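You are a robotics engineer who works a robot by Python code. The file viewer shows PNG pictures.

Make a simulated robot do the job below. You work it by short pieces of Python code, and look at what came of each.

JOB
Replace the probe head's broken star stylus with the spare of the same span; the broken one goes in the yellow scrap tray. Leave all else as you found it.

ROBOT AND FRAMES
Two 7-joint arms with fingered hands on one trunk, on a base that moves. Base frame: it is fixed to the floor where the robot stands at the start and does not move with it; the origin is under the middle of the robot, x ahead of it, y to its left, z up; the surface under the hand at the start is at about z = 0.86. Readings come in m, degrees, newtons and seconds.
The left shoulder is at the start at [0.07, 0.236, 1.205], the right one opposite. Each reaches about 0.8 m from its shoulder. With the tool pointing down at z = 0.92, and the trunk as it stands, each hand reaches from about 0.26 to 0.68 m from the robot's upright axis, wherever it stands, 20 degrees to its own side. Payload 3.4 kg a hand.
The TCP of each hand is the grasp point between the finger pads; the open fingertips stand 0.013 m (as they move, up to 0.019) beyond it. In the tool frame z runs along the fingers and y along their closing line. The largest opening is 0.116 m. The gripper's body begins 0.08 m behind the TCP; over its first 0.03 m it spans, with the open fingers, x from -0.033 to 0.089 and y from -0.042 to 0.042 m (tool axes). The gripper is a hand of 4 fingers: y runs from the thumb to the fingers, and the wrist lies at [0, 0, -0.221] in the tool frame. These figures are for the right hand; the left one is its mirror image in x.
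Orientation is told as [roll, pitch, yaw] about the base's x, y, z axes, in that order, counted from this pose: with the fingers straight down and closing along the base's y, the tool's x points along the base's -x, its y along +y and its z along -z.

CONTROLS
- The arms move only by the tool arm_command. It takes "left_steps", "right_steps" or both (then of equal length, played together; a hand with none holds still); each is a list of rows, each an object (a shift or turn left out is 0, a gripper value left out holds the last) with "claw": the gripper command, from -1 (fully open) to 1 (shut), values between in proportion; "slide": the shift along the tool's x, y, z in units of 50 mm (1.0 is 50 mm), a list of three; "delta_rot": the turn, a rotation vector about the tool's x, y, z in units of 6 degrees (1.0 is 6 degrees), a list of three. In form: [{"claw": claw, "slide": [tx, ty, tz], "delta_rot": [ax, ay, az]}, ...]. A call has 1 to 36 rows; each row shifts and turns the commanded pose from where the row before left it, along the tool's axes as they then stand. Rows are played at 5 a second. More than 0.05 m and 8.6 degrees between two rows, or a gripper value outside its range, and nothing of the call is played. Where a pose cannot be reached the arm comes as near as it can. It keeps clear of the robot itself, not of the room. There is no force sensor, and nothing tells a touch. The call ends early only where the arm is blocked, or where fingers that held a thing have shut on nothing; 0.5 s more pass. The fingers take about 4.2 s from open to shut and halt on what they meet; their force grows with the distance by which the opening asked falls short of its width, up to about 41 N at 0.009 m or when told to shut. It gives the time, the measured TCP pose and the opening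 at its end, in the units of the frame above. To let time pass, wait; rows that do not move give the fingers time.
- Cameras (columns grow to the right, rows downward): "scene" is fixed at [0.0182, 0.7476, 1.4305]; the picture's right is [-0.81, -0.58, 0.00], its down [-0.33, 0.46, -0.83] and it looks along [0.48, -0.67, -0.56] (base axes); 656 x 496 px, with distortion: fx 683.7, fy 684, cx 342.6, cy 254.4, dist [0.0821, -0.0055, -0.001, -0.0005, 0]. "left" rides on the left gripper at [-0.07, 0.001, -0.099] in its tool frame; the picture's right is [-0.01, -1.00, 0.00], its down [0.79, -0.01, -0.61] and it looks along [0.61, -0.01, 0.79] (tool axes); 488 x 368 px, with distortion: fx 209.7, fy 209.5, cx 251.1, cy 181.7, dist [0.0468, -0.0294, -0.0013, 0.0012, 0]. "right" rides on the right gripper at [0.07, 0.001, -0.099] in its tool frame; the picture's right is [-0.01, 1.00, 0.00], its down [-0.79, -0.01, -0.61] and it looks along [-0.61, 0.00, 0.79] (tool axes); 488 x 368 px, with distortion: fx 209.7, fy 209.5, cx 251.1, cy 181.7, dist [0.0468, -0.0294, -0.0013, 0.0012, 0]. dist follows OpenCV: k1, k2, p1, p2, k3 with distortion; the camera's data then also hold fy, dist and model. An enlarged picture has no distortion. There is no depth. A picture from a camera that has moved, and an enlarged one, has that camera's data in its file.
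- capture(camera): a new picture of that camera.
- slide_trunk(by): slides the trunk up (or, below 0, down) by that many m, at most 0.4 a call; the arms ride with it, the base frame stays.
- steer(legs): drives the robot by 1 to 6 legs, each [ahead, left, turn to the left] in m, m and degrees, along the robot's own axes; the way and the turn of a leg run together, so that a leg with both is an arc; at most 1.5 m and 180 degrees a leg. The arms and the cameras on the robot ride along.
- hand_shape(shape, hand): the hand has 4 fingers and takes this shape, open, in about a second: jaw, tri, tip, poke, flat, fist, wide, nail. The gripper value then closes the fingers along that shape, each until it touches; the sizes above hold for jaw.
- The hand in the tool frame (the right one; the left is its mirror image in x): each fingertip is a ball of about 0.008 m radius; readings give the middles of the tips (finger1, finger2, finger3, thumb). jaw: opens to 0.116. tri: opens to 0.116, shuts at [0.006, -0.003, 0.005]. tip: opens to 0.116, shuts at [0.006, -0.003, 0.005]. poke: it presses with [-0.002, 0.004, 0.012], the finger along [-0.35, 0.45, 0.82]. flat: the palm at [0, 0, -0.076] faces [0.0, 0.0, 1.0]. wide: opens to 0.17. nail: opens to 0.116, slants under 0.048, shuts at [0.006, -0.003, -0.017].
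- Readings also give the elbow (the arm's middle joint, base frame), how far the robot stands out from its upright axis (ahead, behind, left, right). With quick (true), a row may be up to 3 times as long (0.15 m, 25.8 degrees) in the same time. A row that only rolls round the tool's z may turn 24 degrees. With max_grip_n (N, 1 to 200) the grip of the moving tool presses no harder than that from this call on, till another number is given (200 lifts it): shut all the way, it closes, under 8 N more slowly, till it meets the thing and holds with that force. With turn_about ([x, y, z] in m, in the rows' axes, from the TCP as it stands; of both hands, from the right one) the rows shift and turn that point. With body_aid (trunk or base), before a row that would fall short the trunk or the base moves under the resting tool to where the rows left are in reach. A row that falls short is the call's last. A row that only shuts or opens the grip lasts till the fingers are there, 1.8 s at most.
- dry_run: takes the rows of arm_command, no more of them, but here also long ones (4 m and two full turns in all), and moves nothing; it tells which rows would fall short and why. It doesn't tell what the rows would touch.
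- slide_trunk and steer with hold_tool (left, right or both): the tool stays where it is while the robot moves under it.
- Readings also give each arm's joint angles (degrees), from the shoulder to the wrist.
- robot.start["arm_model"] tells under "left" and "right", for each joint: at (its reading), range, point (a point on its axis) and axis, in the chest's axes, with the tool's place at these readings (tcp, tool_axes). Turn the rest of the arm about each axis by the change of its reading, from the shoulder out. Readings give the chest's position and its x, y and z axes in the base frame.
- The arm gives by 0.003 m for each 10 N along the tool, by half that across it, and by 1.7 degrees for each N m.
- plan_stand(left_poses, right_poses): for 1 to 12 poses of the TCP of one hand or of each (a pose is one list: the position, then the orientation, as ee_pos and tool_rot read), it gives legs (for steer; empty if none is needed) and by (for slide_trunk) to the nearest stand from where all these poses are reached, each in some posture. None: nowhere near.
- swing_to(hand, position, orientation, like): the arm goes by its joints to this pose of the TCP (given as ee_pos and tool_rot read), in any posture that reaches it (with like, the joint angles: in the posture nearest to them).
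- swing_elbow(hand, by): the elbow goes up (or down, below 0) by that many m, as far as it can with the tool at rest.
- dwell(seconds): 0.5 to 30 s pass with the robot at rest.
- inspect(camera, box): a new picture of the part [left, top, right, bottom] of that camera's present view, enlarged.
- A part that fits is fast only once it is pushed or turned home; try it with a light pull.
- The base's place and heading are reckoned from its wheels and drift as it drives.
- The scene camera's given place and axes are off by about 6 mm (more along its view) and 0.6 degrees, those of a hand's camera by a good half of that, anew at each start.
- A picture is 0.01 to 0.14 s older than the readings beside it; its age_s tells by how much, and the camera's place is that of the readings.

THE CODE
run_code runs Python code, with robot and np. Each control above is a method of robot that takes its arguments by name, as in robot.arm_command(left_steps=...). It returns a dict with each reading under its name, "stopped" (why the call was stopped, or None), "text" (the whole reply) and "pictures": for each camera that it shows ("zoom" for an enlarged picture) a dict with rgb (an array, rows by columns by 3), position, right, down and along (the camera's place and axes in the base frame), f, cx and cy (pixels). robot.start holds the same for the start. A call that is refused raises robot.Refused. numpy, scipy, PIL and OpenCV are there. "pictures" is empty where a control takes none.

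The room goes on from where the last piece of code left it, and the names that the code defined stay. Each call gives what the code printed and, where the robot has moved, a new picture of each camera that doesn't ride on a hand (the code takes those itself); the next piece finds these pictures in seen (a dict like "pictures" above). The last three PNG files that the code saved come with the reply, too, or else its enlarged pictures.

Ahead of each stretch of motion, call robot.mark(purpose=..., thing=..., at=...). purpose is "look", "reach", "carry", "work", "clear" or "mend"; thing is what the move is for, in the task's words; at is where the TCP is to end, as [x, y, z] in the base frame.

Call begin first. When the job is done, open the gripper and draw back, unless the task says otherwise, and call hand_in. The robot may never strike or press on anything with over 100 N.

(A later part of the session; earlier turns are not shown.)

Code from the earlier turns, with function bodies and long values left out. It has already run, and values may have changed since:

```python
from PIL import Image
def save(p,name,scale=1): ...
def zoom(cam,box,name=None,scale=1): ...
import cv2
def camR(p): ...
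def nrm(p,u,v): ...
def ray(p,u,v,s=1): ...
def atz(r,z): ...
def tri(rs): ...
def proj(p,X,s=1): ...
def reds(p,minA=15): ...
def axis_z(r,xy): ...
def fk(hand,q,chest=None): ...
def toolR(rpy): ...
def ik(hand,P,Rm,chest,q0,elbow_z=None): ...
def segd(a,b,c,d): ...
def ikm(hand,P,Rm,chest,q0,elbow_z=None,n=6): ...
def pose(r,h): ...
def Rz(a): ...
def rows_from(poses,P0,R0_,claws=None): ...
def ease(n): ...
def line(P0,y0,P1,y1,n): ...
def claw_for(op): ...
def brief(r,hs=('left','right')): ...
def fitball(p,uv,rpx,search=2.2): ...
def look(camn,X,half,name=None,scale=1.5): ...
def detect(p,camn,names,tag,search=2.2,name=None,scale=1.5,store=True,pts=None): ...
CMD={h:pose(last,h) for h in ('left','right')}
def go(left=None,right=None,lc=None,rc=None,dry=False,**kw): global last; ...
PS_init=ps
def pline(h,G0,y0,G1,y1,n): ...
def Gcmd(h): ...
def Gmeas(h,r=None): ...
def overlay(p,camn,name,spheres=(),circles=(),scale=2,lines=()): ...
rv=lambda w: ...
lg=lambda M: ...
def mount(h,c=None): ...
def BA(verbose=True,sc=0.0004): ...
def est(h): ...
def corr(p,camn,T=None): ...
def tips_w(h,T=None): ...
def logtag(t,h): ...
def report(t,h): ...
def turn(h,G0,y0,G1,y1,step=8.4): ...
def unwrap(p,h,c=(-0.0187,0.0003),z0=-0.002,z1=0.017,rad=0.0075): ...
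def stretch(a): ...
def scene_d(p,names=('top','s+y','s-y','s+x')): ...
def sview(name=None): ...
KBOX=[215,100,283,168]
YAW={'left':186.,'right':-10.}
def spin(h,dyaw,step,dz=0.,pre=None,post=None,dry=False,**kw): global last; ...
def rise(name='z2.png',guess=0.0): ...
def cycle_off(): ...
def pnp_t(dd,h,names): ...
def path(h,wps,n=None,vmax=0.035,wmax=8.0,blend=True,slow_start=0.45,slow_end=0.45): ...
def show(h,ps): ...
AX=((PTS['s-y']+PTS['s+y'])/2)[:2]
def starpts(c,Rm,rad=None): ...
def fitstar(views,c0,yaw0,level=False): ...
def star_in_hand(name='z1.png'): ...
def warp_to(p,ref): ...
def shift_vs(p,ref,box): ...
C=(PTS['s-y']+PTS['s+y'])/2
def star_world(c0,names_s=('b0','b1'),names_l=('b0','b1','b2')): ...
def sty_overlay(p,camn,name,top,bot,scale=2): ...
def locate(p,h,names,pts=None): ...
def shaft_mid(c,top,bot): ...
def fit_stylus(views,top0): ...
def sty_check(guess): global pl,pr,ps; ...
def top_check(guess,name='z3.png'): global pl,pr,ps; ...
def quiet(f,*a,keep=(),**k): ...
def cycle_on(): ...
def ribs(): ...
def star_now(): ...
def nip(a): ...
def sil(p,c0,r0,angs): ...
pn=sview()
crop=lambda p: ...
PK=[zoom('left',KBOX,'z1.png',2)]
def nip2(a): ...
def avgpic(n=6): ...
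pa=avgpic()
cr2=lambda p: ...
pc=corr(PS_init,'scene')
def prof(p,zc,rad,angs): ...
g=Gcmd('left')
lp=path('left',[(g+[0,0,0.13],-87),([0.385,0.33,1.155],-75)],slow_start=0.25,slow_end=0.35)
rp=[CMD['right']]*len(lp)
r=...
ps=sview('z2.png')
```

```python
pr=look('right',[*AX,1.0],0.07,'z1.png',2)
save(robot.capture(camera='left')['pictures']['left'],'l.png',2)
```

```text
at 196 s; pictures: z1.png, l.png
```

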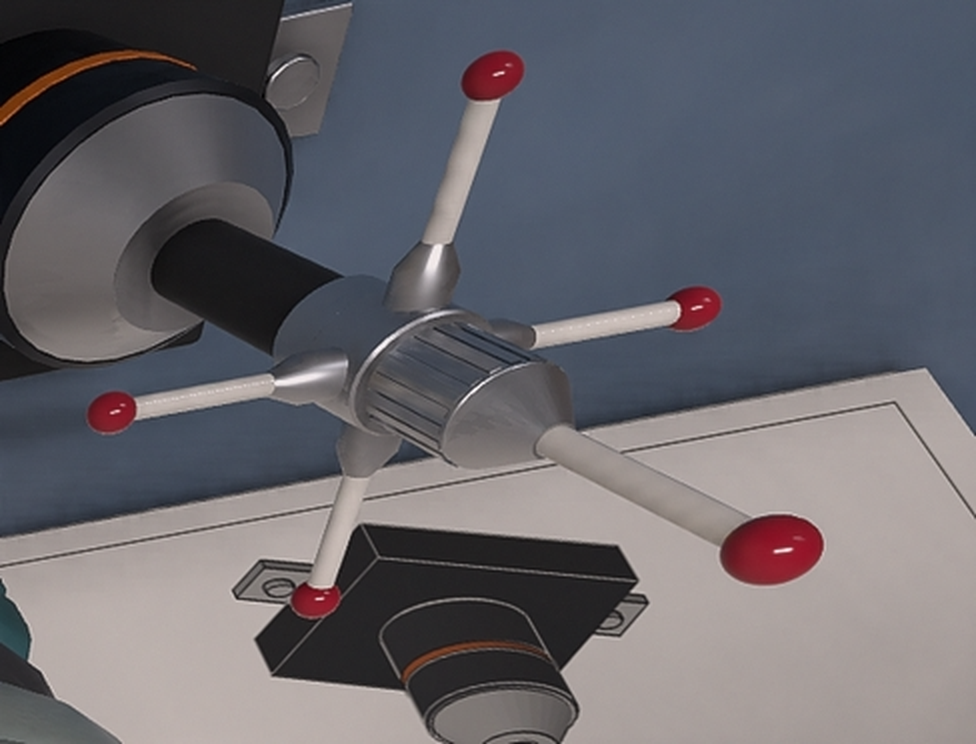

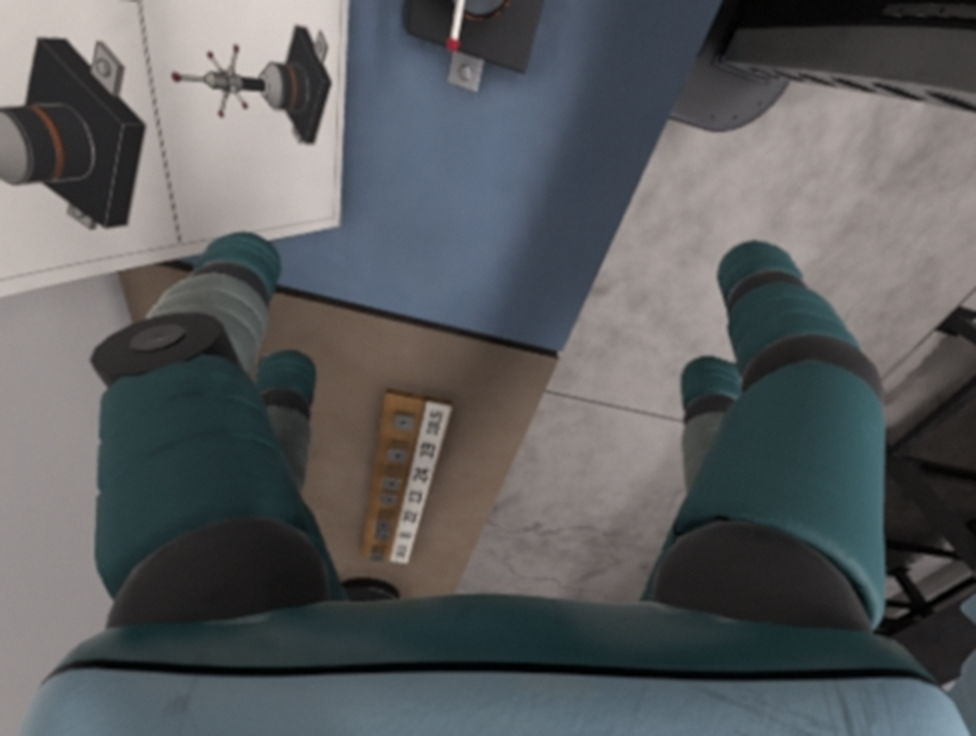

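Request:
hand_in()

```text
Handed in.
```

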